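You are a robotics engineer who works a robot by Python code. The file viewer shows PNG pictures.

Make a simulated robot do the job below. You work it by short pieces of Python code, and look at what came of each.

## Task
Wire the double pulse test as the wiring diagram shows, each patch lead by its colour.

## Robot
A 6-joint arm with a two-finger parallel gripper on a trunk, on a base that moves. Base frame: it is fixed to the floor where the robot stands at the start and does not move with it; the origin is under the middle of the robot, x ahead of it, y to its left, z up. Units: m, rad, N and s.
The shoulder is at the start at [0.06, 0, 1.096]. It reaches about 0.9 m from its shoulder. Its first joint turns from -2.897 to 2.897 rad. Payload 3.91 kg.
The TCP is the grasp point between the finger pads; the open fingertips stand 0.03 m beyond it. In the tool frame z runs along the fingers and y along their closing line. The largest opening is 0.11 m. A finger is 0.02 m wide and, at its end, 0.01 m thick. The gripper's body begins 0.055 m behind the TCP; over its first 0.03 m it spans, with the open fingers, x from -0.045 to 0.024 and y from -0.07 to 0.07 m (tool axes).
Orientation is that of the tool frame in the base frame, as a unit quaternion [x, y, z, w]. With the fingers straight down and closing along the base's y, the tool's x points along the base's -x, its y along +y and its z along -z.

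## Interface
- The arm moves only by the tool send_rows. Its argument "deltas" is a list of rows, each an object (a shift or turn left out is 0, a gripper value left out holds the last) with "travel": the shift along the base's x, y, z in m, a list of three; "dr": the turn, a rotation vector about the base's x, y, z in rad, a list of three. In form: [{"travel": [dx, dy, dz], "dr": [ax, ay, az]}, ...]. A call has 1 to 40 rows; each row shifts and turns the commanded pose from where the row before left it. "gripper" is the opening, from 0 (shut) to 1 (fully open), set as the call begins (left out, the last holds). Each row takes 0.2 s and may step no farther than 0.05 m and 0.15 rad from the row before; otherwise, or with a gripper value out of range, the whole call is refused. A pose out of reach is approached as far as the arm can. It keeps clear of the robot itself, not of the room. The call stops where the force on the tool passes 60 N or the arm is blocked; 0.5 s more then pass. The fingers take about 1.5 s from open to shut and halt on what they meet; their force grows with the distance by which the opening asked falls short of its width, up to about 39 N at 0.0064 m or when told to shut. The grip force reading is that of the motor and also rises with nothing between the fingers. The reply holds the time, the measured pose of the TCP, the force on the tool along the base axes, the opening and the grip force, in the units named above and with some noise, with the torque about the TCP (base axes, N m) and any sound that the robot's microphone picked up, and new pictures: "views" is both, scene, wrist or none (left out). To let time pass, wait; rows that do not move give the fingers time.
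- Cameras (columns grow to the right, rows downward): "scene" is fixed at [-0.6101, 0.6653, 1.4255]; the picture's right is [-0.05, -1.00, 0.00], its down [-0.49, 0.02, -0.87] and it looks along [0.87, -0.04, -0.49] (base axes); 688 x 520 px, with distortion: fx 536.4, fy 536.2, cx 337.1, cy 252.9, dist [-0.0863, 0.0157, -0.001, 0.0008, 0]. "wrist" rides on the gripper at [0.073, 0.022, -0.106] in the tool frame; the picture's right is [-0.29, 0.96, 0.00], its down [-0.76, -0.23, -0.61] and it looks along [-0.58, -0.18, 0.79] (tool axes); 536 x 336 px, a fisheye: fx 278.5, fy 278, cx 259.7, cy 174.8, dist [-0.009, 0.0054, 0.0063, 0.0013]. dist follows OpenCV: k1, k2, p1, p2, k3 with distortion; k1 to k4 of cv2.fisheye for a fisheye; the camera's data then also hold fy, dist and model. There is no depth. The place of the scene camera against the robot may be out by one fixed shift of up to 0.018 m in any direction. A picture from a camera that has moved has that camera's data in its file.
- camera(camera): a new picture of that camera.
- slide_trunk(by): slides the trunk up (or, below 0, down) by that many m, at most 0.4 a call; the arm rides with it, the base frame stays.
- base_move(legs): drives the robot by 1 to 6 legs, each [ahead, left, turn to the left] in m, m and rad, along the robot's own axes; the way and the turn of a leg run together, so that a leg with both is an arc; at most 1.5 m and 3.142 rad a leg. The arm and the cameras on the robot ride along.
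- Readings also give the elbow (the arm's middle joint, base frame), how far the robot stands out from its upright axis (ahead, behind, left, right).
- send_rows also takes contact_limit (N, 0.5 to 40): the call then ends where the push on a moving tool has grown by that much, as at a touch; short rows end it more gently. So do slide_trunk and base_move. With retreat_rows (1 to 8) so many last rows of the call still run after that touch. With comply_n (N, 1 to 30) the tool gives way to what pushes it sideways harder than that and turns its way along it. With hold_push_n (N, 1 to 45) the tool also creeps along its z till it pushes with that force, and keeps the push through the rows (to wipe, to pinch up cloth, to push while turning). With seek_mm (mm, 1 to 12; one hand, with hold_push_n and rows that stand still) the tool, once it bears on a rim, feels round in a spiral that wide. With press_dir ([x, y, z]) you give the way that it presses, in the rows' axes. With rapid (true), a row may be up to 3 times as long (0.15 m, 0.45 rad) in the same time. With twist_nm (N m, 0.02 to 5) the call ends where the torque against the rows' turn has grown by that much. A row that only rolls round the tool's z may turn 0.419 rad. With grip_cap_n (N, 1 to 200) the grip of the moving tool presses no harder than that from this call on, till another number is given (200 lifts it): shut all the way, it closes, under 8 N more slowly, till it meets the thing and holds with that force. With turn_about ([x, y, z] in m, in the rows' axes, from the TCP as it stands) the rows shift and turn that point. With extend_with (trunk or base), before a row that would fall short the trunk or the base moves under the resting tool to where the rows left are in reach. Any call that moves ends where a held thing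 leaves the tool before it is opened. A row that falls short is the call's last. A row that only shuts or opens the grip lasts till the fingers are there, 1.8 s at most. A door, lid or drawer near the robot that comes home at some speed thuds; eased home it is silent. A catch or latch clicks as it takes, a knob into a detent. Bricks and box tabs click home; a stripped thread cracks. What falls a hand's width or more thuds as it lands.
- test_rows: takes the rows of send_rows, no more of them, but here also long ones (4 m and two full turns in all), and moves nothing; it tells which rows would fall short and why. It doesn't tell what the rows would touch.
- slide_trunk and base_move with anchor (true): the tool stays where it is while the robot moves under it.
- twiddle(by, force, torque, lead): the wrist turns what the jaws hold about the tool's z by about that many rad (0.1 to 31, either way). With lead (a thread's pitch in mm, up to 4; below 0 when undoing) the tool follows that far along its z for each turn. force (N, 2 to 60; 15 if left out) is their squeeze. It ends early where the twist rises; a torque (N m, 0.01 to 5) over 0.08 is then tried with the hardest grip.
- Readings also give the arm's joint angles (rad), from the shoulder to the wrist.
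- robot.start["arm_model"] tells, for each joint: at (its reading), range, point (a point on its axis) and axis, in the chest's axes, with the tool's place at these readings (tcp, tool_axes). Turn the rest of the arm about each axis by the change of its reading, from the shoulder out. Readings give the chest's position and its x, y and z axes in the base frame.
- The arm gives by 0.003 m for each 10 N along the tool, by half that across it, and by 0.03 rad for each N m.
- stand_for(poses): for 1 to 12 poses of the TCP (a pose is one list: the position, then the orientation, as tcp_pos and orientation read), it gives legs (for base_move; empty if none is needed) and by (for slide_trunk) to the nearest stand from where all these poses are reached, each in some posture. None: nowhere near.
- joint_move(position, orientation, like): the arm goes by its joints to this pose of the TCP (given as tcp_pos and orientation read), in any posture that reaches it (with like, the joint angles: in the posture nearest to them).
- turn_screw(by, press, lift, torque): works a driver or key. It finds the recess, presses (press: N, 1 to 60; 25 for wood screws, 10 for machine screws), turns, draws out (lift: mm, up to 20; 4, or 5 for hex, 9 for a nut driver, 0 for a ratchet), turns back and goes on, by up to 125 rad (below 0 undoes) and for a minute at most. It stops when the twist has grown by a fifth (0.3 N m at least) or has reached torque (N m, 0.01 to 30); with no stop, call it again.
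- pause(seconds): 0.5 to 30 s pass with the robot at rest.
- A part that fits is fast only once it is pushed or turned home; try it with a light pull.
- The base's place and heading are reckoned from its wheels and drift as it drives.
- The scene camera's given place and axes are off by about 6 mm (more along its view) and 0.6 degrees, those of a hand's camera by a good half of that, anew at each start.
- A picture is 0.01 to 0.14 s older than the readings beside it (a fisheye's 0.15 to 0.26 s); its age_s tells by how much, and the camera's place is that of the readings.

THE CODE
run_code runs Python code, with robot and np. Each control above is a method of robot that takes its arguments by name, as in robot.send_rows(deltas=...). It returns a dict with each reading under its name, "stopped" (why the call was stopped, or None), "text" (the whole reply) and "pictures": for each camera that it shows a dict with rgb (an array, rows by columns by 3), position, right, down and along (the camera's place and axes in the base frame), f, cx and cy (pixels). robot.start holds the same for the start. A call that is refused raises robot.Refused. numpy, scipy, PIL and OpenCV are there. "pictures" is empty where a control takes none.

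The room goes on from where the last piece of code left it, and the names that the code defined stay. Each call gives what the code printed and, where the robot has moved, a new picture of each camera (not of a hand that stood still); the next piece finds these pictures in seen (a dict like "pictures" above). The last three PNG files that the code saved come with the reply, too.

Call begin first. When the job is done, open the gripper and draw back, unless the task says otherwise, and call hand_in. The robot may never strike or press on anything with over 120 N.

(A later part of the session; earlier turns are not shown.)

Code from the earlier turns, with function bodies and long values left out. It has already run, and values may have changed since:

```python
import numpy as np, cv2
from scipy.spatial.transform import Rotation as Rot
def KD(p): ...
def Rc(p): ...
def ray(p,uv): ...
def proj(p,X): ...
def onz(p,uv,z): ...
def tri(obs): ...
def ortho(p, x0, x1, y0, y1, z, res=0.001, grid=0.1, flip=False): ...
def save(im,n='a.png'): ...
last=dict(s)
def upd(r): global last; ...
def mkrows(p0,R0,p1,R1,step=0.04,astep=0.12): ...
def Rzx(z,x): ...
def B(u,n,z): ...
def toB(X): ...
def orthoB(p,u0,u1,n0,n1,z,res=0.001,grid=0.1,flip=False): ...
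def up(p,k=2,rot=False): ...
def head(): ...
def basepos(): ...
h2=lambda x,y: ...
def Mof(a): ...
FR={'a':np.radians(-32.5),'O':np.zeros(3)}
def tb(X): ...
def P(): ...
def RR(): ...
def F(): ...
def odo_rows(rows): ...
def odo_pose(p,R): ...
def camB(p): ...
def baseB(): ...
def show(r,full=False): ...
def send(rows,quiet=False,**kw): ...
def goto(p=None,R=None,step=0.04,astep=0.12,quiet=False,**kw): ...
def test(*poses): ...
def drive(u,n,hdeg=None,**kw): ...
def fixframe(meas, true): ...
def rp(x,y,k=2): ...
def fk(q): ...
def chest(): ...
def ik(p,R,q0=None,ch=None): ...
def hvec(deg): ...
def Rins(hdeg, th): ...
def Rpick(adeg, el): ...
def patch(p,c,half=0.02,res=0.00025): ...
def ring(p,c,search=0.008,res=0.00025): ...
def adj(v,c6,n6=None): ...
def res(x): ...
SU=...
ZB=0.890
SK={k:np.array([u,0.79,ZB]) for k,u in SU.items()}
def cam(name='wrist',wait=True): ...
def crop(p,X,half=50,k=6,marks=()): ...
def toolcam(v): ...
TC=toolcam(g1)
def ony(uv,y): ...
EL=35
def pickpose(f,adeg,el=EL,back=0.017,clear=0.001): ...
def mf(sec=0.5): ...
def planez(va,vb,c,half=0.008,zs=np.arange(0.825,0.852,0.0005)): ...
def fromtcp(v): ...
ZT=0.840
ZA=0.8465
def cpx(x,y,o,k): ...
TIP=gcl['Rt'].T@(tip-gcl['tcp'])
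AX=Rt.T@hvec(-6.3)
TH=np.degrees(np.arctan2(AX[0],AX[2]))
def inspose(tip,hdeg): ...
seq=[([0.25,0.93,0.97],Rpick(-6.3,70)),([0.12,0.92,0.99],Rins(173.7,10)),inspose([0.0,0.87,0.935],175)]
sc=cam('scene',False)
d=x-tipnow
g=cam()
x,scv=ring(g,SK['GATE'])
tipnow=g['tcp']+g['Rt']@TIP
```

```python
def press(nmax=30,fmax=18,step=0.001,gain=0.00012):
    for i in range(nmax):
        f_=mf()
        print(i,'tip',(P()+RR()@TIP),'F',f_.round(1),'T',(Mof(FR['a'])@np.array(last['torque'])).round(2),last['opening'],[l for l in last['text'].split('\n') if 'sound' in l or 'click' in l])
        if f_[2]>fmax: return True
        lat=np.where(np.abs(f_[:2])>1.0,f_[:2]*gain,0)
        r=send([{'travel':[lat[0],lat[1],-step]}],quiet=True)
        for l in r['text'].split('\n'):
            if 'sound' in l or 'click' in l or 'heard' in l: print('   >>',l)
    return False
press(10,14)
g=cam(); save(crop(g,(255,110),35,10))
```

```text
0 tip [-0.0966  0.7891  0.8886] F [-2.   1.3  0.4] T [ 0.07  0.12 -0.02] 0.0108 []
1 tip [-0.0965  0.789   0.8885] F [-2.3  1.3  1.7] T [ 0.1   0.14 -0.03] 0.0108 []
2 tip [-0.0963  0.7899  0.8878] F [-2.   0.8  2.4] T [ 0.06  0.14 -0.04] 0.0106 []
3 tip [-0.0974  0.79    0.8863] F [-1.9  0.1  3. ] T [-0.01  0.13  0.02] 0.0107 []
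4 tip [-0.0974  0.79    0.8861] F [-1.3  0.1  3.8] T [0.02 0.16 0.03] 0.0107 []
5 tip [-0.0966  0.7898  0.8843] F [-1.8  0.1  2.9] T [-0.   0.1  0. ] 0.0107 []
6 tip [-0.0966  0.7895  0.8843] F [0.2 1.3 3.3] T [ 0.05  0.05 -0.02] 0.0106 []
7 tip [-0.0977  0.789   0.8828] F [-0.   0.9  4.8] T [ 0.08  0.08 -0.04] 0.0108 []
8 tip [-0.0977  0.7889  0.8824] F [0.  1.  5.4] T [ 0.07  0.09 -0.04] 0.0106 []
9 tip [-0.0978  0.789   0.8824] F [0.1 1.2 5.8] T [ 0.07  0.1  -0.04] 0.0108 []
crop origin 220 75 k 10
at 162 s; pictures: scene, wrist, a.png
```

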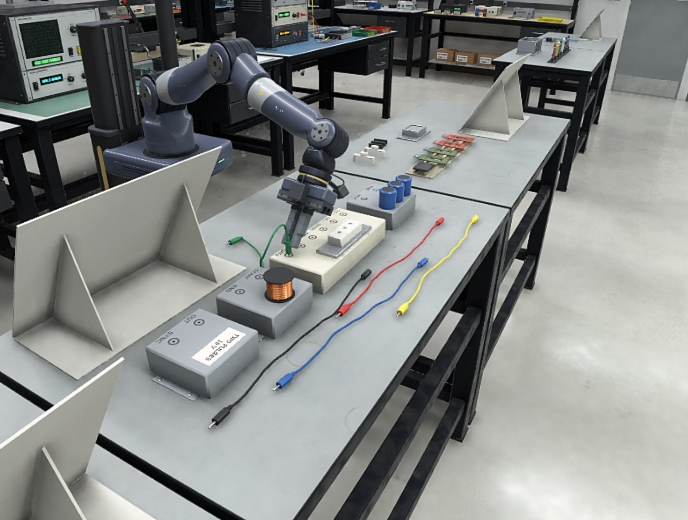

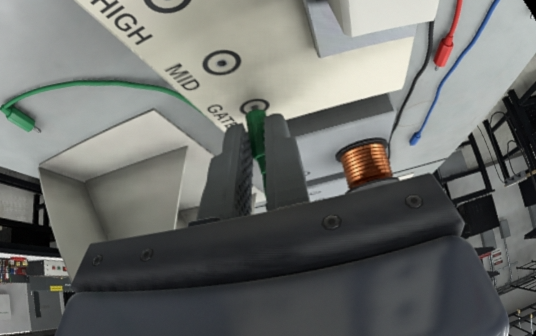

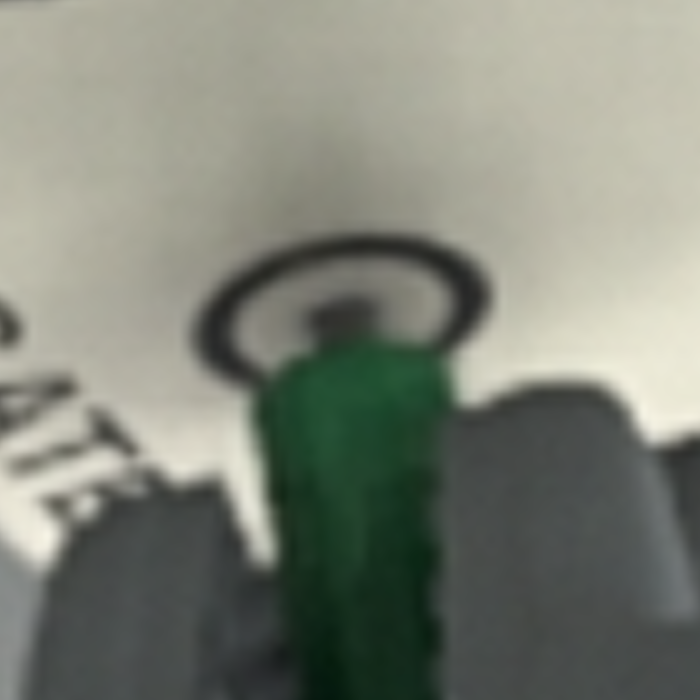

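```python
press(20,16)
g=cam(); save(crop(g,(255,115),35,10))
```

```text
0 tip [-0.0963  0.7892  0.8818] F [-0.4  1.9  7.4] T [ 0.09  0.15 -0.02] 0.0108 []
1 tip [-0.0971  0.7897  0.8821] F [-0.2  1.8  8.8] T [ 0.13  0.19 -0.06] 0.0109 []
2 tip [-0.0971  0.7897  0.882 ] F [0.1 1.9 9. ] T [ 0.12  0.17 -0.06] 0.0109 []
3 tip [-0.0973  0.7897  0.8817] F [-0.8  0.   9.7] T [0.05 0.25 0.01] 0.0105 []
4 tip [-0.0951  0.7897  0.88  ] F [-0.   2.  11.2] T [ 0.13  0.23 -0.01] 0.0109 []
5 tip [-0.0966  0.7888  0.8777] F [0.6 0.6 8.6] T [0.03 0.12 0.03] 0.0108 []
   >> heard: snap
6 tip [-0.0976  0.789   0.8776] F [-0.9 -0.6  8.8] T [0.03 0.2  0.04] 0.0105 []
7 tip [-0.0972  0.7901  0.8771] F [-0.3  2.1  9.9] T [ 0.1   0.25 -0.04] 0.0106 []
8 tip [-0.0972  0.79    0.8771] F [-0.1  2.1 11.8] T [0.18 0.26 0.01] 0.0109 []
9 tip [-0.097   0.79    0.8771] F [ 1.1  1.2 13.3] T [ 0.06  0.25 -0.01] 0.0108 []
10 tip [-0.0972  0.79    0.8771] F [-0.9 -0.2 14. ] T [0.06 0.31 0.01] 0.0108 []
11 tip [-0.0973  0.79    0.8772] F [-0.9  0.1 16.7] T [0.07 0.36 0.03] 0.0106 []
crop origin 220 80 k 10
at 173 s; pictures: scene, wrist, a.png
```

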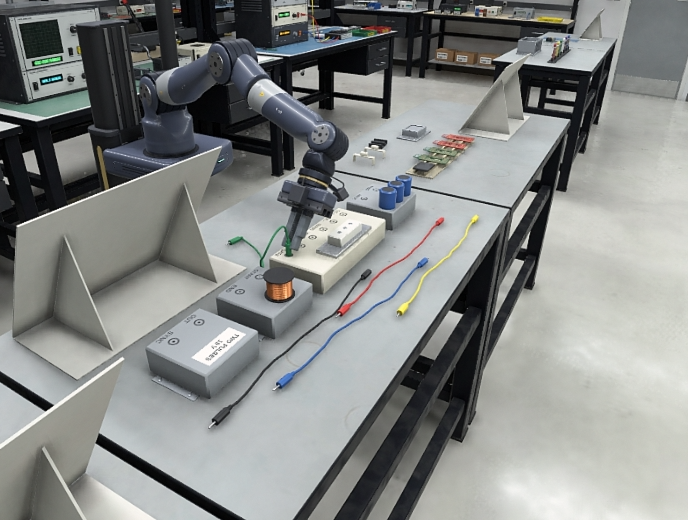

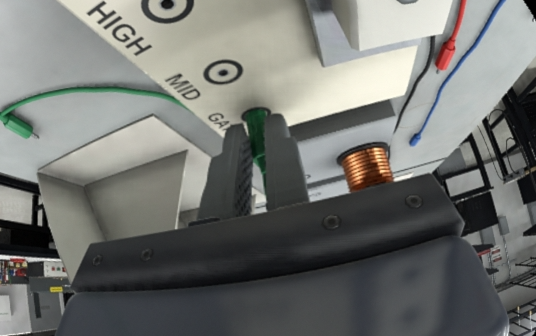

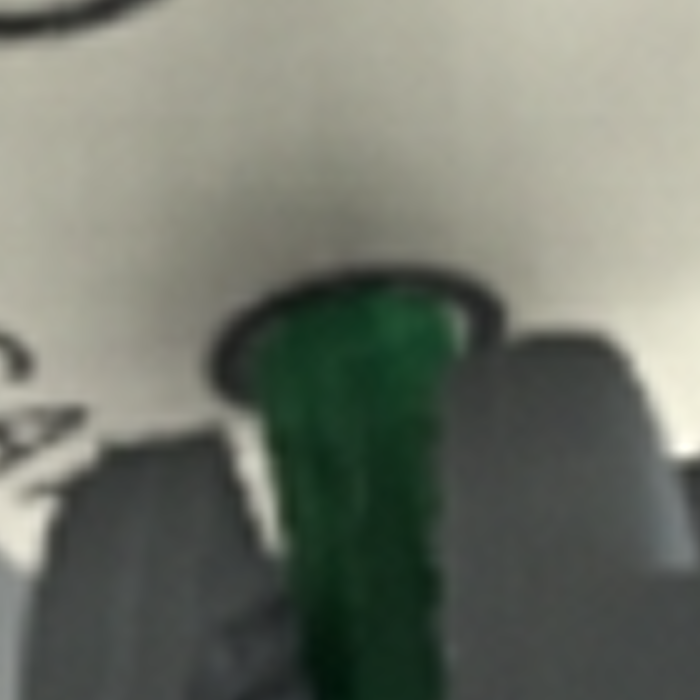

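```python
def unload(pull=-2.0):
    f_=mf(); send([{'travel':[0,0,max(0,f_[2])*0.0004]}],quiet=True)
    for i in range(12):
        f_=mf(); print('  up tip',(P()+RR()@TIP),'F',f_.round(1))
        if f_[2]<pull: break
        send([{'travel':[0,0,0.0008]}],quiet=True)
    send([{'travel':[0,0,-0.002]}],quiet=True); f_=mf(); print('  back tip',(P()+RR()@TIP),'F',f_.round(1))
unload()
```

```text
up tip [-0.0971  0.7899  0.8771] F [-1.2 -1.5  5.1]
  up tip [-0.0971  0.7899  0.8771] F [-0.6 -1.5  5. ]
  up tip [-0.0971  0.7899  0.8771] F [-1.3 -2.1  3.4]
  up tip [-0.097   0.7899  0.8771] F [-1.2 -2.7  1.7]
  up tip [-0.097   0.7899  0.8772] F [-1.2 -2.8 -0.1]
  up tip [-0.097   0.7899  0.8772] F [-0.9 -3.2 -0.2]
  up tip [-0.0971  0.79    0.8772] F [-0.8 -3.8 -2.2]
  back tip [-0.0971  0.79    0.8772] F [-0.9 -3.  -0.7]
at 180 s; pictures: scene, wrist
```

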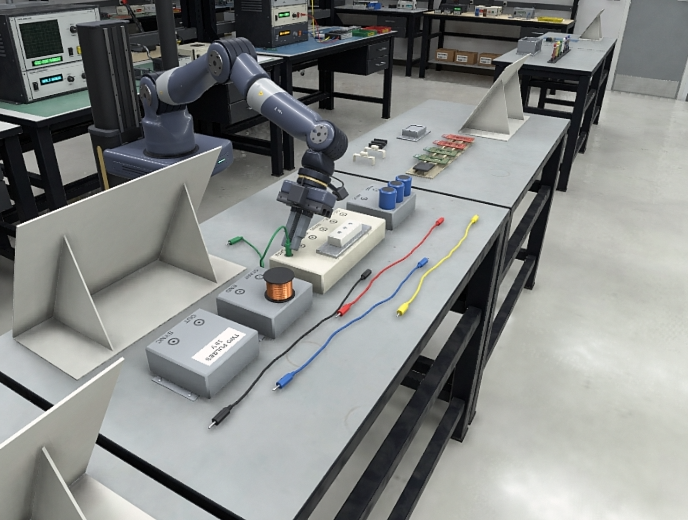

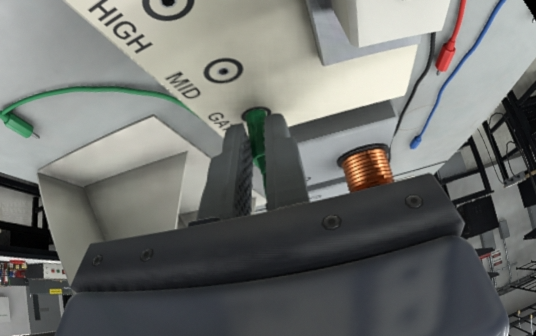

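```python
send([{'travel':[0,0,0]}],gripper=0.25,quiet=True); mf()
goto(P()-0.05*RR()[:,2],step=0.015,quiet=True)
g=cam(); save(crop(g,SK['GATE']+[0,0,0.02],50,6),'a.png')
goto([0.03,0.93,1.02],Rins(-135,0),quiet=True)
goto([0.03,0.97,0.96],Rins(-135,5),quiet=True)
g=cam(); save(ortho(g,-0.2,0.15,0.78,1.08,ZA,0.0004,0.05),'b.png')
```

```text
crop origin 212 59 k 6
at 187 s; pictures: scene, wrist, a.png, b.png
```

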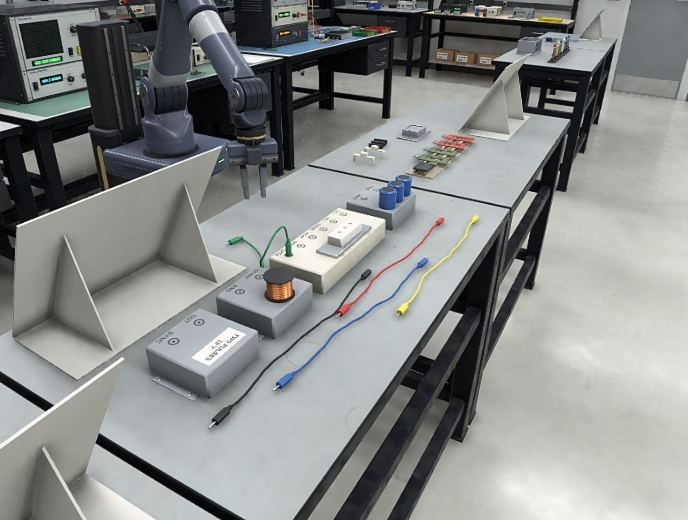

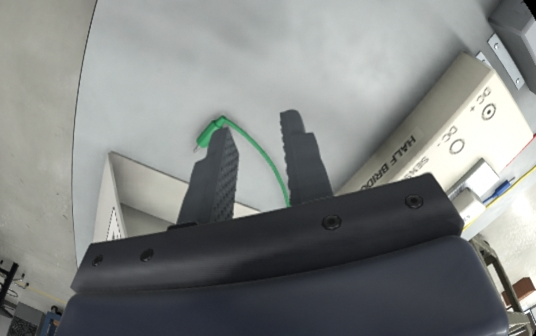

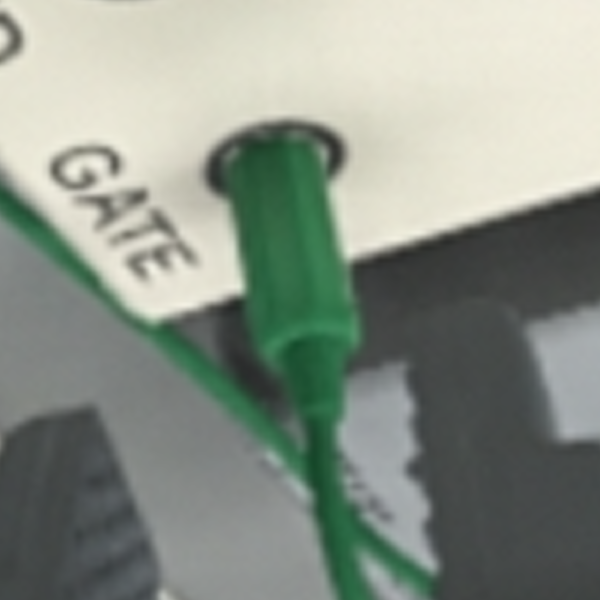

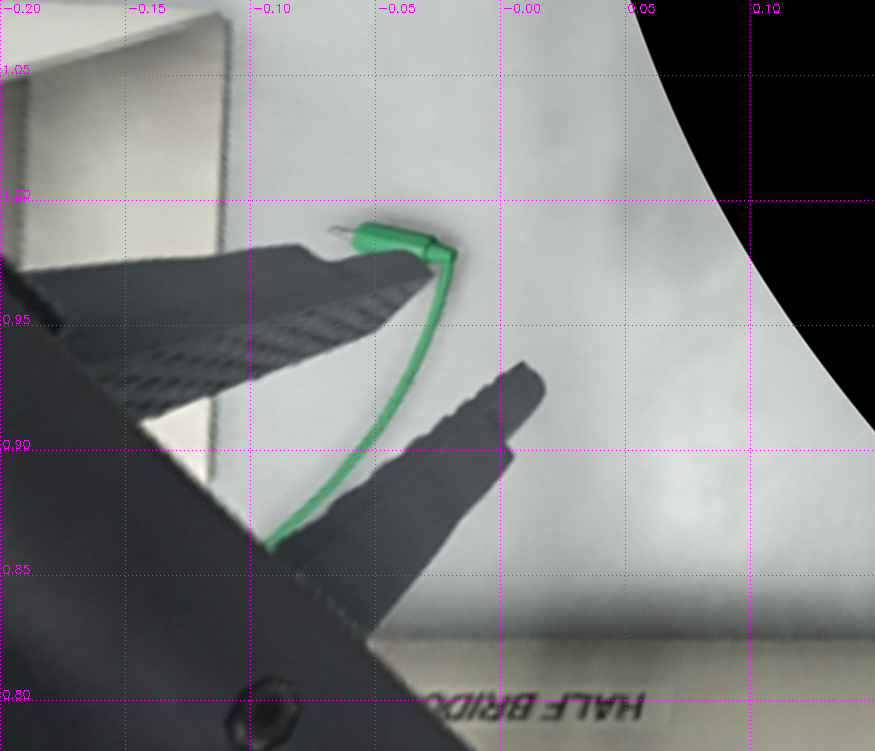

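```python
def cmask(im,col):
    f=im.astype(np.float32); r,g,b=f[...,0],f[...,1],f[...,2]; s_=r+g+b+30
    if col=='green': return (g-np.maximum(r,b))/s_>0.04
    if col=='red': return (r-np.maximum(g,b))/s_>0.10
    if col=='blue': return (b-r)/s_>0.16
    if col=='yellow': return (np.minimum(r,g)-b)/s_>0.10
    if col=='black': return f.mean(2)<0.42*np.median(f.mean(2))
def findplug(v,col,c,adeg,z=None,half=0.05,res=0.00025):
    z=ZA if z is None else z
    im,ok=patch(v,[c[0],c[1],z],half,res); m=(cmask(im,col)&ok).astype(np.uint8)
    m=cv2.morphologyEx(m,cv2.MORPH_CLOSE,np.ones((7,7),np.uint8))
    k=int(0.0105/res); mo=cv2.morphologyEx(m,cv2.MORPH_OPEN,cv2.getStructuringElement(cv2.MORPH_ELLIPSE,(k,k)))
    n,lab,st,ce=cv2.connectedComponentsWithStats(mo); h=im.shape[0]//2
    vis=im.copy()
    if n<2: return None,None,vis[::-1]
    i=1+np.argmin(np.hypot(*(ce[1:]-h).T)); ys,xs=np.nonzero(lab==i); pts=np.c_[xs,ys].astype(float)
    mu=pts.mean(0); w_,V=np.linalg.eigh(np.cov((pts-mu).T)); a=V[:,1]
    if a@hvec(adeg)[:2]<0: a=-a
    t=(pts-mu)@a; wd=(pts-mu)@[-a[1],a[0]]
    cen=np.array(c[:2])+(mu-h)*res; ang=np.degrees(np.arctan2(a[1],a[0]))
    for s0,s1,hw in ((-0.015,0.015,0.0075),(0.015,0.029,0.002)):
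        q=[mu+(a*s__+np.array([-a[1],a[0]])*w__)/res for s__,w__ in ((s0,-hw),(s1,-hw),(s1,hw),(s0,hw))]
        cv2.polylines(vis,[np.round(q).astype(np.int32)],True,(255,0,255),1)
    print(col,'centre',cen,'ang %.1f len %.1f wid %.1f'%(ang,np.ptp(t)*res*1e3,np.ptp(wd)*res*1e3))
    return cen,ang,np.ascontiguousarray(vis[::-1])
def pose_c(cen,ang,el=EL,clear=0.001,zt=None):
    p,R=pickpose(np.array(cen[:2])+0.015*hvec(ang)[:2],ang,el,0.017 if el<60 else (0.020 if el<85 else 0.025),clear)
    if zt is not None: p[2]+=zt-ZT
    return p,R
# simple clearance model
def gripper_pts(op=0.03):
    def box(x0,x1,y0,y1,z0,z1,d=0.008):
        g=[np.linspace(a,b,max(2,int(np.ceil((b-a)/d))+1)) for a,b in ((x0,x1),(y0,y1),(z0,z1))]
        return np.array(np.meshgrid(*g)).reshape(3,-1).T
    def cyl(r,z0,z1): return np.array([[r*np.cos(a),r*np.sin(a),z] for a in np.arange(0,6.28,0.2) for z in np.linspace(z0,z1,8)])
    h=op/2
    return {'finger':np.vstack([box(-.01,.01,h,h+.01,0,.03),box(-.01,.01,-h-.01,-h,0,.03),box(-.01,.01,h,h+.017,-.055,.008),box(-.01,.01,-h-.017,-h,-.055,.008)]),
      'body':box(-.045,.024,-.07,.07,-.105,-.055),'neck':cyl(.042,-.15,-.105),'wrist':cyl(.055,-.25,-.15),'cam':box(.062,.105,.005,.045,-.14,-.095)}
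OB={'cap':(0.205,0.35,0.685,0.823,0.89),'bridge':(-0.128,0.16,0.675,0.823,0.89),'coil':(-0.295,-0.165,0.68,0.823,0.89),'gen':(-0.465,-0.33,0.68,0.823,0.89),
    'caps':(0.21,0.345,0.70,0.745,0.938),'mod':(-0.03,0.065,0.70,0.745,0.925),'sink':(-0.065,0.10,0.69,0.75,0.90),'spool':(-0.256,-0.198,0.692,0.75,0.938)}
def clearance(p,R,op=0.03,plugs=(),verbose=True):
    out=[]
    for nm,pts in gripper_pts(op).items():
        W=pts@R.T+p; ob=dict(OB)
        for k in plugs: ob[k]=(SU[k]-.008,SU[k]+.008,0.782,0.798,0.945)
        for k,(a,b,c,d,t) in ob.items():
            dd=np.c_[np.maximum(np.maximum(a-W[:,0],W[:,0]-b),0),np.maximum(np.maximum(c-W[:,1],W[:,1]-d),0),np.maximum(W[:,2]-t,0)]
            out.append((np.linalg.norm(dd,axis=1).min(),nm,k))
        if nm!='finger': out.append((W[:,2].min()-ZT,nm,'table'))
        # board: wedge region under the leaning plate and the ribs
        du=np.maximum(np.maximum(-0.53-W[:,0],W[:,0]+0.10),0); zz=np.clip(W[:,2],0.84,1.105); n0=0.90+(zz-0.84)/0.265*0.04; n1=1.10-(zz-0.84)/0.265*0.14
        out.append((np.sqrt(du**2+np.maximum(np.maximum(n0-W[:,1],W[:,1]-n1),0)**2+(W[:,2]-zz)**2).min(),nm,'board'))
    out.sort()
    if verbose: print('clear:',[(round(d*1000),a,b) for d,a,b in out[:4]])
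    return out[0][0]
pp,Rp=pose_c([-0.043,0.984],168,45); clearance(pp,Rp)
goto([0.05,0.97,0.97],Rins(-90,0),gripper=0.3,quiet=True)
goto([0.05,0.97,0.97],Rins(-12,0),quiet=True)
goto(pp+[0.0,0,0.04],Rp,quiet=True)
g=cam(); cen,ang,vis=findplug(g,'green',[-0.043,0.984],168); save(vis)
```

```text
clear: [(36, 'body', 'table'), (40, 'finger', 'board'), (67, 'cam', 'board'), (70, 'body', 'bridge')]
green centre [-0.0393  0.9821] ang 168.1 len 32.7 wid 13.0
at 193 s; pictures: scene, wrist, a.png
```

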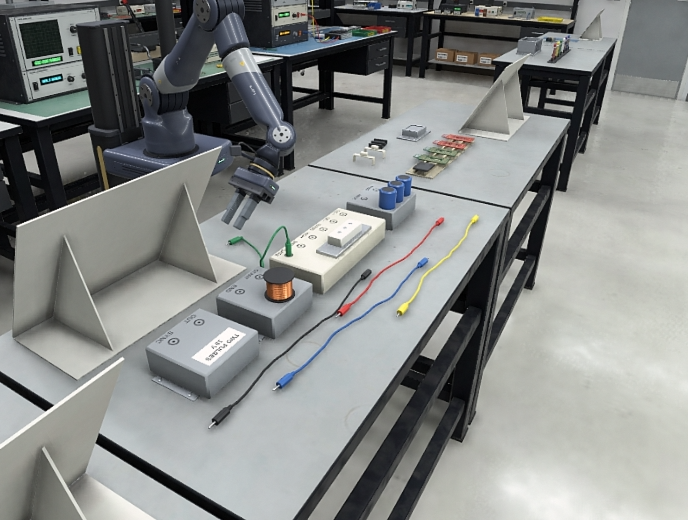

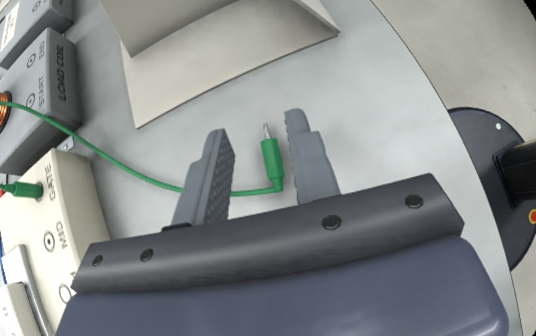

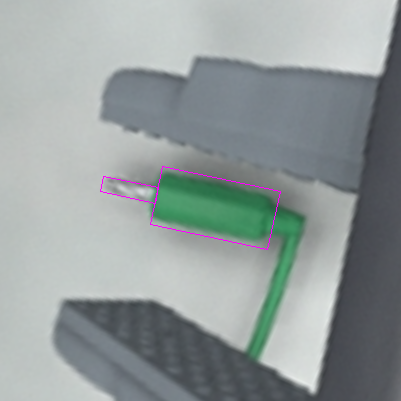

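```python
def touchdown(n=14,lim=3,upb=0.0008):
    r=send([{'travel':[0,0,-0.001]}]*n,contact_limit=lim,quiet=True) if False else upd(robot.send_rows(deltas=odo_rows([{'travel':[0,0,-0.001]}]*n),contact_limit=lim))
    z=P()[2]; hit=bool(r['stopped'])
    if hit and upb: send([{'travel':[0,0,upb]}],quiet=True)
    return hit,z
def grip(op):
    send([{'travel':[0,0,0]}],gripper=op,quiet=True); mf()
    print('opening',last['opening'],'grip',last['grip_force'])
def grab(cen,ang,el,zt=None):
    pp,Rp=pose_c(cen,ang,el,zt=zt)
    goto(pp+[0,0,0.02],Rp,quiet=True,step=0.02); goto(pp+[0,0,0.005],Rp,quiet=True,step=0.008)
    hit,z=touchdown(); print('touch',hit,'z err mm',round((z-pp[2]+0.001)*1e3,1),'xy err',(P()-pp)[:2]*1e3)
    grip(0.0); return z
zt_=grab(cen,ang,45)
send([{'travel':[0,0,0.01]}]*2,quiet=True)
p2,R2=pose_c([0.02,0.98],135,45); clearance(p2,R2)
goto(p2+[0,0,0.02],R2,step=0.015,astep=0.08,quiet=True)
goto(p2+[0,0,0.005],R2,step=0.008,quiet=True)
print(touchdown(upb=0.0005)); grip(0.28)
goto(P()+[0,0,0.05],step=0.02,quiet=True)
g=cam(); cen,ang,vis=findplug(g,'green',[0.02,0.98],135); save(vis)
```

```text
touch True z err mm 0.4 xy err [ 0.7212 -0.5556]
opening 0.0109 grip 39.3
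clear: [(30, 'body', 'bridge'), (36, 'body', 'table'), (58, 'wrist', 'bridge'), (65, 'neck', 'bridge')]
(True, np.float64(0.8686))
opening 0.0305 grip 0.2
green centre [0.021  0.9812] ang 136.5 len 33.1 wid 13.0
at 208 s; pictures: scene, wrist, a.png
```

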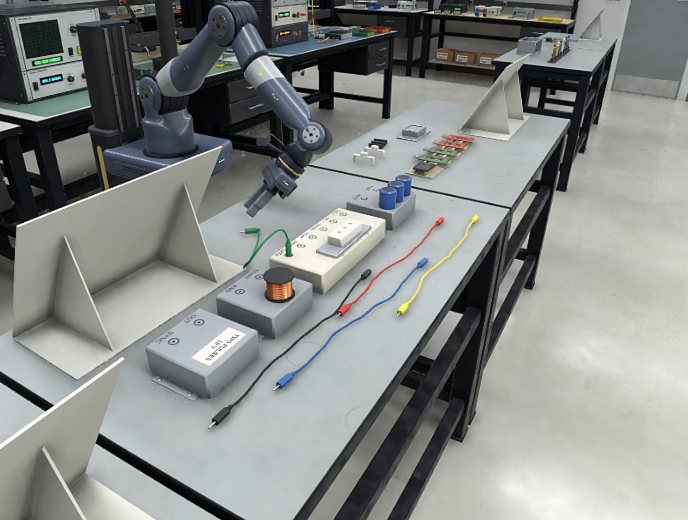

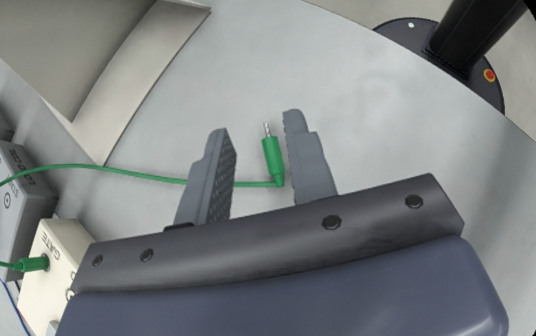

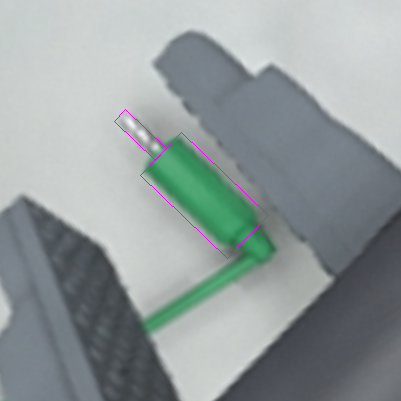

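```python
def chest_at(u,n,hdeg=90,z=1.096): return np.array([u,n,z]),Rot.from_euler('z',hdeg,degrees=True).as_matrix()
pp,Rp=pose_c(cen,ang,35); clearance(pp,Rp,plugs=['GATE'])
for bu in (-0.1,0.0,0.1):
    q,e,pts=ik(pp,Rp,[0,1,0,1,1,1,1.5],chest_at(bu,0.16)); print(bu,q,round(e,4))
    q,e,pts=ik(pp,Rp,[0,1,0,1,-1,1,-1.5],chest_at(bu,0.16)); print(bu,q,round(e,4))
GREEN2=(cen.copy(),ang)
goto([0.1,1.0,1.05],Rins(-45,0),quiet=True)
goto([0.2,1.04,1.15],Rins(-90,0),quiet=True,gripper=1.0)
goto([0.207,1.03,1.25],Rins(-90,42),quiet=True)
drive(0.2,1.80,0)
w=cam(); save(up(w,2,True))
```

```text
clear: [(16, 'body', 'bridge'), (21, 'body', 'table'), (31, 'wrist', 'bridge'), (44, 'neck', 'bridge')]
-0.1 [0.3868 1.6436 0.     0.189  1.0113 1.119  1.5599] 0.0
-0.1 [ 0.3868  1.6443  0.      0.1876 -2.1305 -1.1192 -1.5813] 0.0
0.0 [0.244  1.4908 0.     0.5242 1.1198 0.9132 1.4488] 0.0
0.0 [ 0.2441  1.4912  0.      0.5236 -2.0219 -0.9132 -1.6926] 0.0
0.1 [0.0904 1.435  0.     0.6507 1.2    0.7601 1.4351] 0.0
0.1 [ 0.0905  1.4353  0.      0.6503 -1.9417 -0.7601 -1.7064] 0.0
t 219.8 p [0.6424 1.7975 1.2498] z [ 0.671 -0.003 -0.741] x [-0.741 -0.002 -0.671] F [0.5 0.3 0.2] T [0.04, -0.03, 0.01] open 0.11 grip 0.1 stop None
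   J [-0.005, -0.15, 0.0, 1.778, -0.005, 0.777, 0.005] base [0.1947 1.7961] 0.0 trunk [-0.536, 0.054]
at 220 s; pictures: scene, wrist, a.png
```

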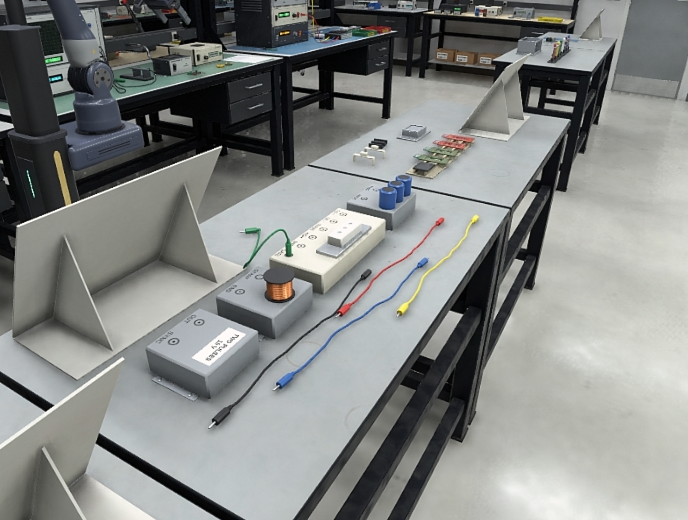

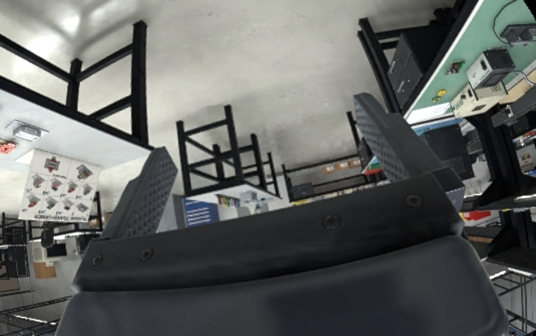

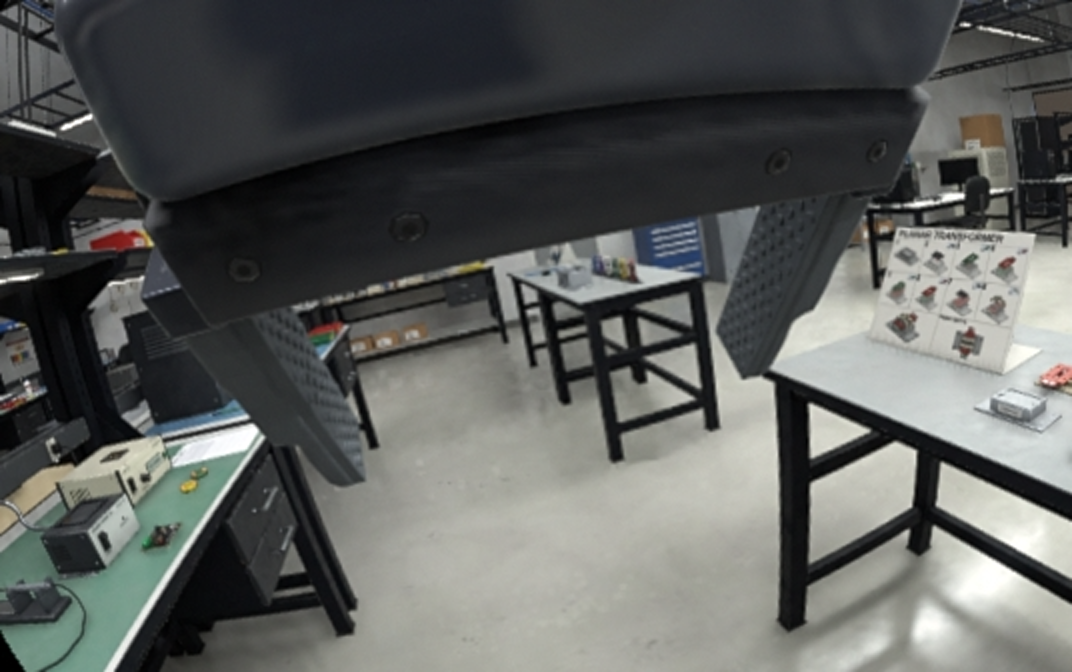

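```python
print(onz(w,rp(768,371),0.84),onz(w,rp(583,305),0.84))
drive(2.27,1.78,-90)
w=cam(); save(up(w,1,True))
print(proj(w,[[1.57,1.13,0.84],[1.57,0.486,0.84],[2.92,1.17,0.84],[2.92,0.53,0.84]]))
```

```text
[1.567  1.1528 0.84  ] [2.9066 1.2316 0.84  ]
t 234.4 p [2.2604 1.3447 1.2499] z [-0.019 -0.671 -0.741] x [ 0.019  0.741 -0.671] F [ 0.2 -0.3 -0.2] T [-0.01, 0.02, 0.0] open 0.11 grip 0.1 stop None
   J [-0.003, -0.15, 0.0, 1.778, -0.003, 0.777, 0.003] base [2.2721 1.7963] -91.5 trunk [-0.536, 0.054]
[[ 18.1407 100.3935]
 [142.3968 149.3334]
 [532.941  -66.4835]
 [448.6226  66.2787]]
at 235 s; pictures: scene, wrist, a.png
```

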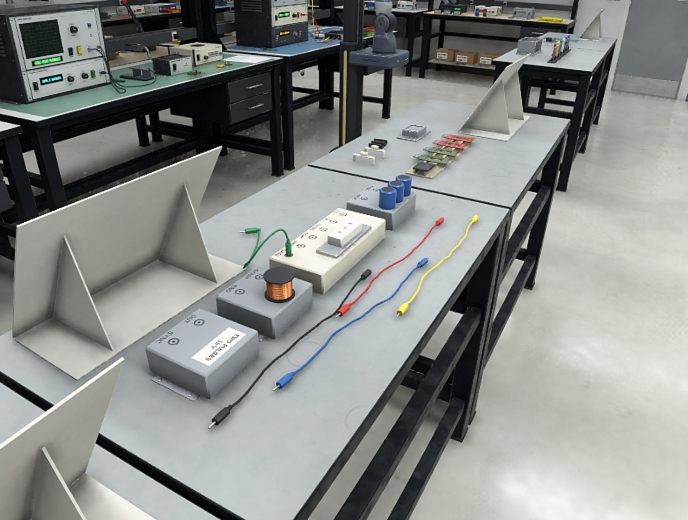

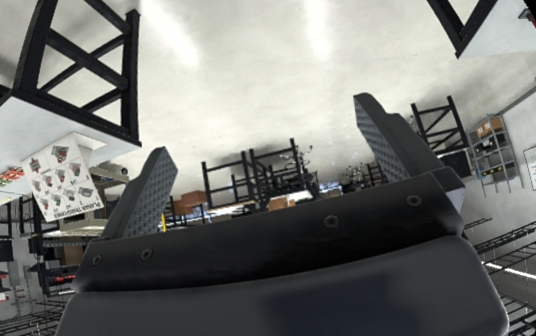

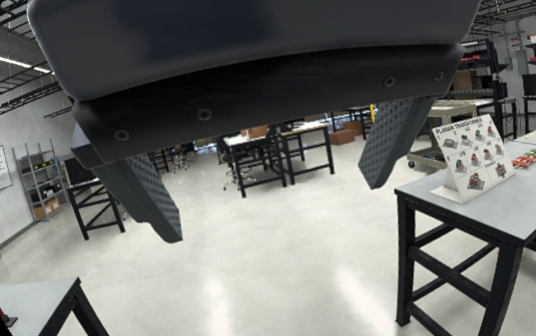

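```python
print(onz(w,(142,147),0.84),onz(w,(12,96),0.84),onz(w,(457,58),0.84))
drive(2.25,-0.15,180)
w=cam(); print('check corner px',proj(w,[[0.5,0.486,0.84]])); save(up(w,1,True))
drive(0.1,-0.12,90)
b,h=baseB()
goto([b[0],b[1]+0.62,1.22],Rins(90,10),quiet=True)
w=cam(); save(up(w,2),'b.png')
```

```text
[1.5872 0.5115 0.84  ] [1.5792 1.1577 0.84  ] [2.9345 0.592  0.84  ]
t 248.2 p [ 1.7815 -0.1175  1.2499] z [-0.672  0.024 -0.74 ] x [ 0.74  -0.024 -0.672] F [ 0.2  0.5 -0.1] T [-0.04, 0.02, 0.0] open 0.11 grip 0.1 stop None
   J [-0.003, -0.15, 0.0, 1.778, -0.003, 0.777, 0.003] base [ 2.2296 -0.1336] 177.9 trunk [-0.536, 0.054]
check corner px [[201.0813 161.2154]]
t 262.8 p [0.1234 0.3472 1.2515] z [ 0.007  0.672 -0.74 ] x [-0.005 -0.74  -0.672] F [0.4 0.3 0.4] T [0.05, 0.01, -0.03] open 0.11 grip 0.0 stop None
   J [-0.003, -0.15, 0.0, 1.778, -0.003, 0.777, 0.003] base [ 0.1194 -0.1008] 89.4 trunk [-0.536, 0.054]
at 265 s; pictures: scene, wrist, a.png, b.png
```

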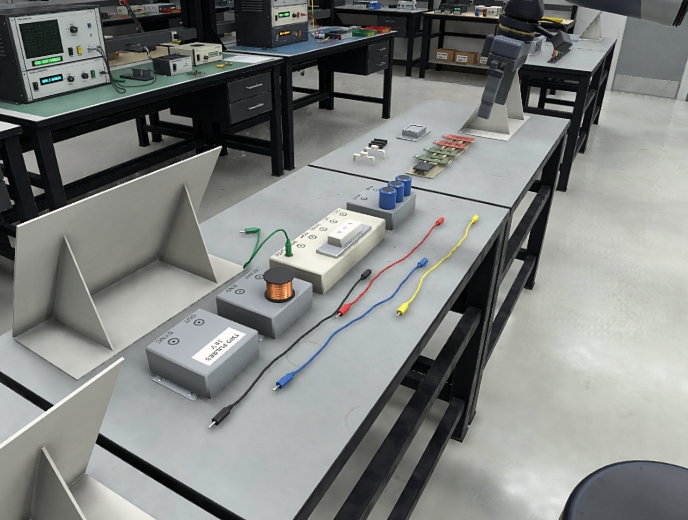

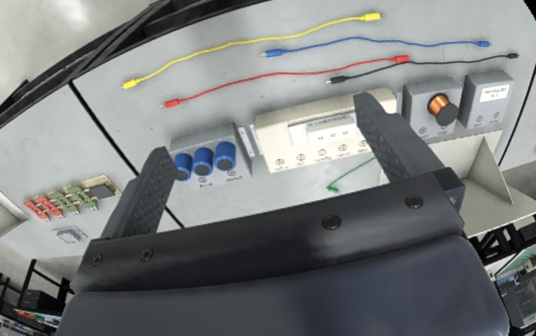

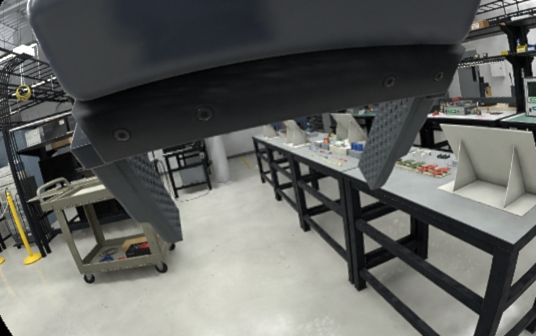

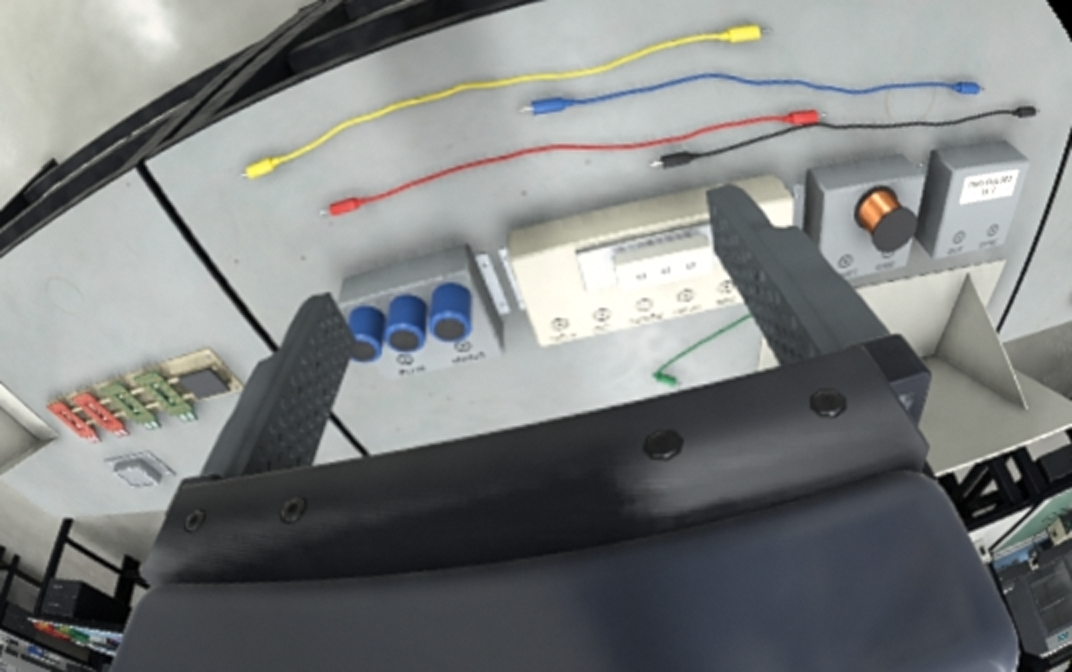

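```python
o={'PLUS':(404,360),'MINUS':(463,347),'DC+':(559,325),'DC-':(601,315),'SENSE':(644,305),'HIGH':(686,295),'START':(845,261),'OUT':(958,237),'SYNC':(992,230)}
m=[onz(w,h2(*v),ZB) for v in o.values()]
fixframe(m,[SK[k] for k in o])
def reloc(v=None,search=0.012,thr=0.72,skip=()):
    v=cam() if v is None else v
    f=[(k,x) for k in SK if k not in skip for x,sc in [ring(v,SK[k],search)] if sc>thr]
    print({k:np.round((x-SK[k])[:2]*1000,1).tolist() for k,x in f})
    if len(f)>=3 and np.ptp([x[0] for _,x in f])>0.12: fixframe([x for _,x in f],[SK[k] for k,_ in f]); return True
    return False
w=cam(); print('edge',onz(w,h2(142,163),ZT),onz(w,h2(540,1),ZT),'base',baseB())
goto(P()+[0,-0.03,-0.06],Rins(90,0),quiet=True)
drive(0.05,0.15,90)
goto([0.0,0.76,1.08],Rins(90,0),quiet=True)
reloc(); show(last)
```

```text
frame turned 0.6035276379297476 shift [-0.0244 -0.0603]
edge [0.4897 0.4695 0.84  ] [0.0664 0.4716 0.84  ] base (array([ 0.105 , -0.1599,  0.    ]), np.float64(1.5706783487638876))
t 268.9 p [0.0448 0.7319 1.1617] z [-0.002  0.001 -1.   ] x [ 0.002 -1.    -0.001] F [-0.4 -0.6  0.2] T [0.0, 0.0, 0.0] open 0.11 grip 0.1 stop None
   J [-0.01, 0.641, 0.0, 0.96, 0.0, 1.541, 0.009] base [0.0489 0.1423] 90.2 trunk [-0.537, 0.053]
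{'PLUS': [-4.8, -2.0], 'MINUS': [-5.2, -2.0], 'DC+': [-5.3, -1.9], 'DC-': [-5.5, -1.9], 'SENSE': [-5.5, -1.9], 'HIGH': [-5.5, -1.9], 'MID': [-5.6, -1.9], 'START': [-5.8, -1.9], 'END': [-5.9, -1.9], 'OUT': [-5.9, -1.8]}
frame turned 0.011070930834592407 shift [0.0055 0.0019]
t 271.2 p [0.004  0.7625 1.0803] z [ 0.  0. -1.] x [ 0.003 -1.     0.   ] F [ 1.2 -0.3 -0.4] T [0.01, -0.01, 0.0] open 0.11 grip 0.1 stop None
   J [-0.091, 0.78, 0.0, 0.972, 0.0, 1.388, 0.089] base [0.0544 0.1441] 90.2 trunk [-0.537, 0.053]
   >> mean force: [0.02, 0.11, -0.09]
at 271 s; pictures: scene, wrist
```

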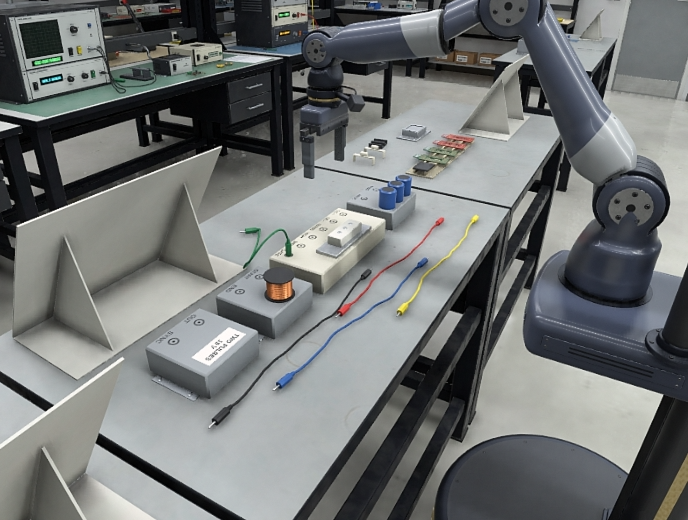

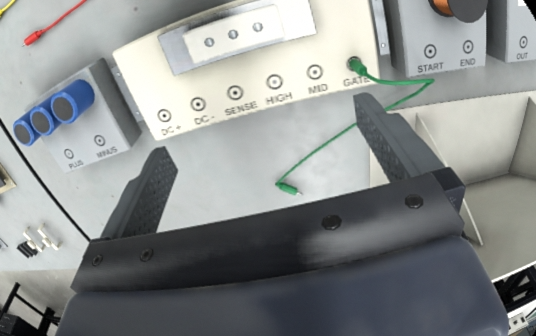

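```python
def pathcheck(seq,op=0.03,plugs=()):
    p0,R0=P(),RR(); q=np.array(last['joint angles']); worst=1
    for p1,R1 in seq:
        p1=np.array(p1,float); rv=Rot.from_matrix(R1@R0.T).as_rotvec(); cl=[];es=[];j6=[]
        for t in np.linspace(0,1,9)[1:]:
            p=p0+t*(p1-p0);R=Rot.from_rotvec(rv*t).as_matrix()@R0
            q,e,pts=ik(p,R,q); es.append(e); cl.append(clearance(p,R,op,plugs,False)); j6.append(abs(q[5]))
        print('to',p1.round(3),'q',q.round(2),'err %.3f minclear %.0f min|j6| %.2f'%(max(es),min(cl)*1e3,min(j6)))
        p0,R0=p1,R1
PLUGS=['GATE']
pp,Rp=pose_c(*GREEN2,38); clearance(pp,Rp,plugs=PLUGS)
seq=[([0.06,0.80,1.06],Rins(20,0)),([0.06,0.82,1.05],Rins(-43.5,0)),(pp+[0.01,-0.01,0.12],Rp),(pp+[0,0,0.035],Rp)]
pathcheck(seq,plugs=PLUGS); test(*seq,(pp,Rp))
```

```text
clear: [(19, 'body', 'bridge'), (26, 'body', 'table'), (40, 'wrist', 'bridge'), (52, 'neck', 'bridge')]
to [0.06 0.8  1.06] q [0.01 0.9  0.   0.83 0.   1.41 1.22] err 0.000 minclear 109 min|j6| 1.39
to [0.06 0.82 1.05] q [0.01 0.97 0.   0.72 0.   1.45 2.32] err 0.000 minclear 101 min|j6| 1.42
to [0.045 0.958 0.987] q [0.16 1.25 0.   0.61 0.96 0.92 1.7 ] err 0.000 minclear 102 min|j6| 0.92
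to [0.035 0.968 0.902] q [0.15 1.43 0.   0.52 1.01 0.87 1.62] err 0.000 minclear 41 min|j6| 0.87
every row is in reach
at 271 s; pictures: scene, wrist
```

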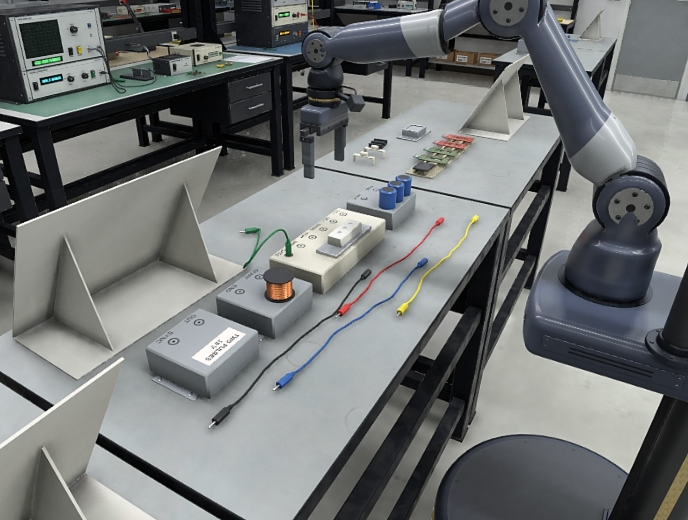

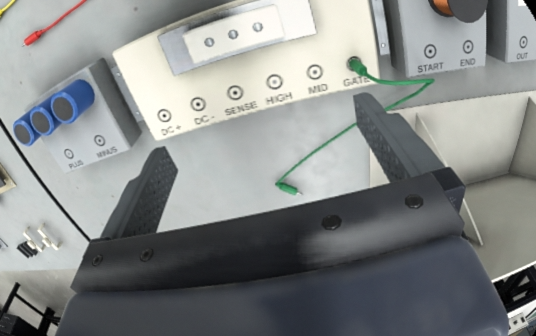

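```python
def run(seq,step=0.035,astep=0.12,**kw):
    for p_,R_ in seq:
        r=goto(p_,R_,step=step,astep=astep,quiet=True,**kw)
        if r['stopped']: raise RuntimeError(r['stopped'])
        if np.linalg.norm(P()-p_)>0.01: show(r); raise RuntimeError('fell short')
run(seq,gripper=0.3)
g=cam(); cen,ang,vis=findplug(g,'green',*GREEN2); save(vis)
```

```text
green centre [0.022  0.9794] ang 136.8 len 34.2 wid 13.1
at 280 s; pictures: scene, wrist, a.png
```

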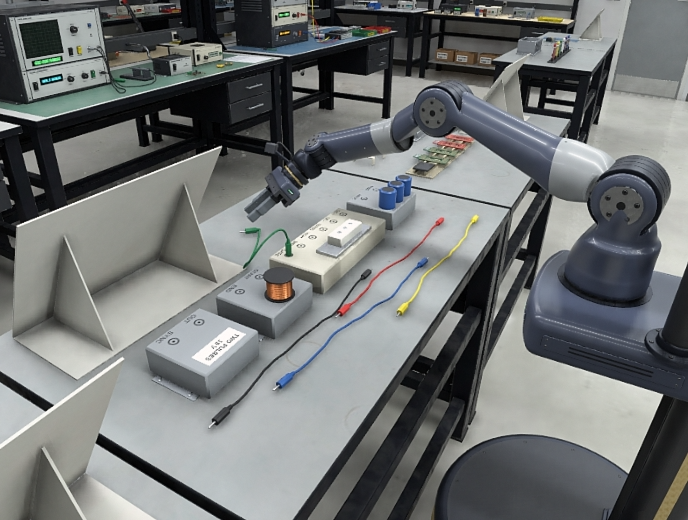

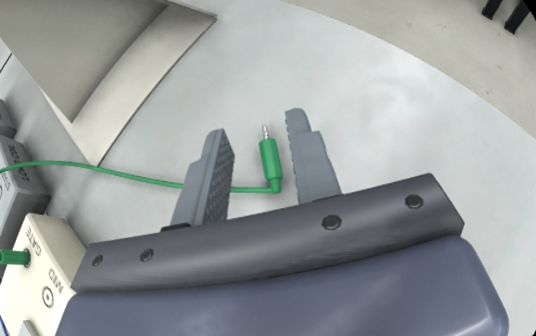

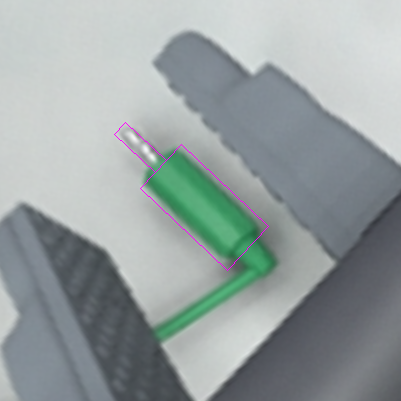

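```python
def pick(cen,ang,el,zt=None,lift=0.04):
    global AX,TH,TIP,GCL,ZAX
    cen=np.array(cen)+0.0008*hvec(ang)[:2]
    z=grab(cen,ang,el,zt); Rt=RR()
    ZAX=z+(Rt@np.array([-0.01,0,0.03]))[2]+0.0065   # axis height by touch
    GCL=cam(); a=Rt[:,2].copy(); a[2]=0; a/=np.linalg.norm(a)
    AX=Rt.T@a; TH=np.degrees(np.arctan2(AX[0],AX[2]))
    TIP=Rt.T@(np.r_[cen+0.0293*a[:2],ZAX]-P()); TIP[1]=0.0005
    PICKPOSE[:]=[P(),Rt]
    send([{'travel':[0,0,lift/3]}]*3,quiet=True)
    g=cam(); print('TH',TH,'TIP',TIP,'px',proj(TC,TIP),'open',last['opening'])
    save(np.hstack([crop(GCL,(255,120),30,8),crop(g,(255,120),30,8,[g['tcp']+g['Rt']@TIP])]))
def settip(x,y):
    # x,y: pixel of the pin's end in the right-hand crop
    global TIP
    uv=cpx(x-480,y,(225,90),8); d=ray(TC,uv); o=TC['position']; b=np.array([AX[2],0,-AX[0]])
    t=((TIP-o)@b)/(d@b); new=o+t*d-0.0004*AX; print('TIP',TIP,'->',new); TIP=new
PICKPOSE=[]
pick(cen,ang,38)
```

```text
touch True z err mm 0.5 xy err [ 0.7079 -0.7403]
opening 0.0106 grip 38.9
TH 38.07613377067309 TIP [0.0137 0.0005 0.0508] px [252.8395  98.2328] open 0.0106
crop origin 225 90 k 8
crop origin 225 90 k 8
at 287 s; pictures: scene, wrist, a.png
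```

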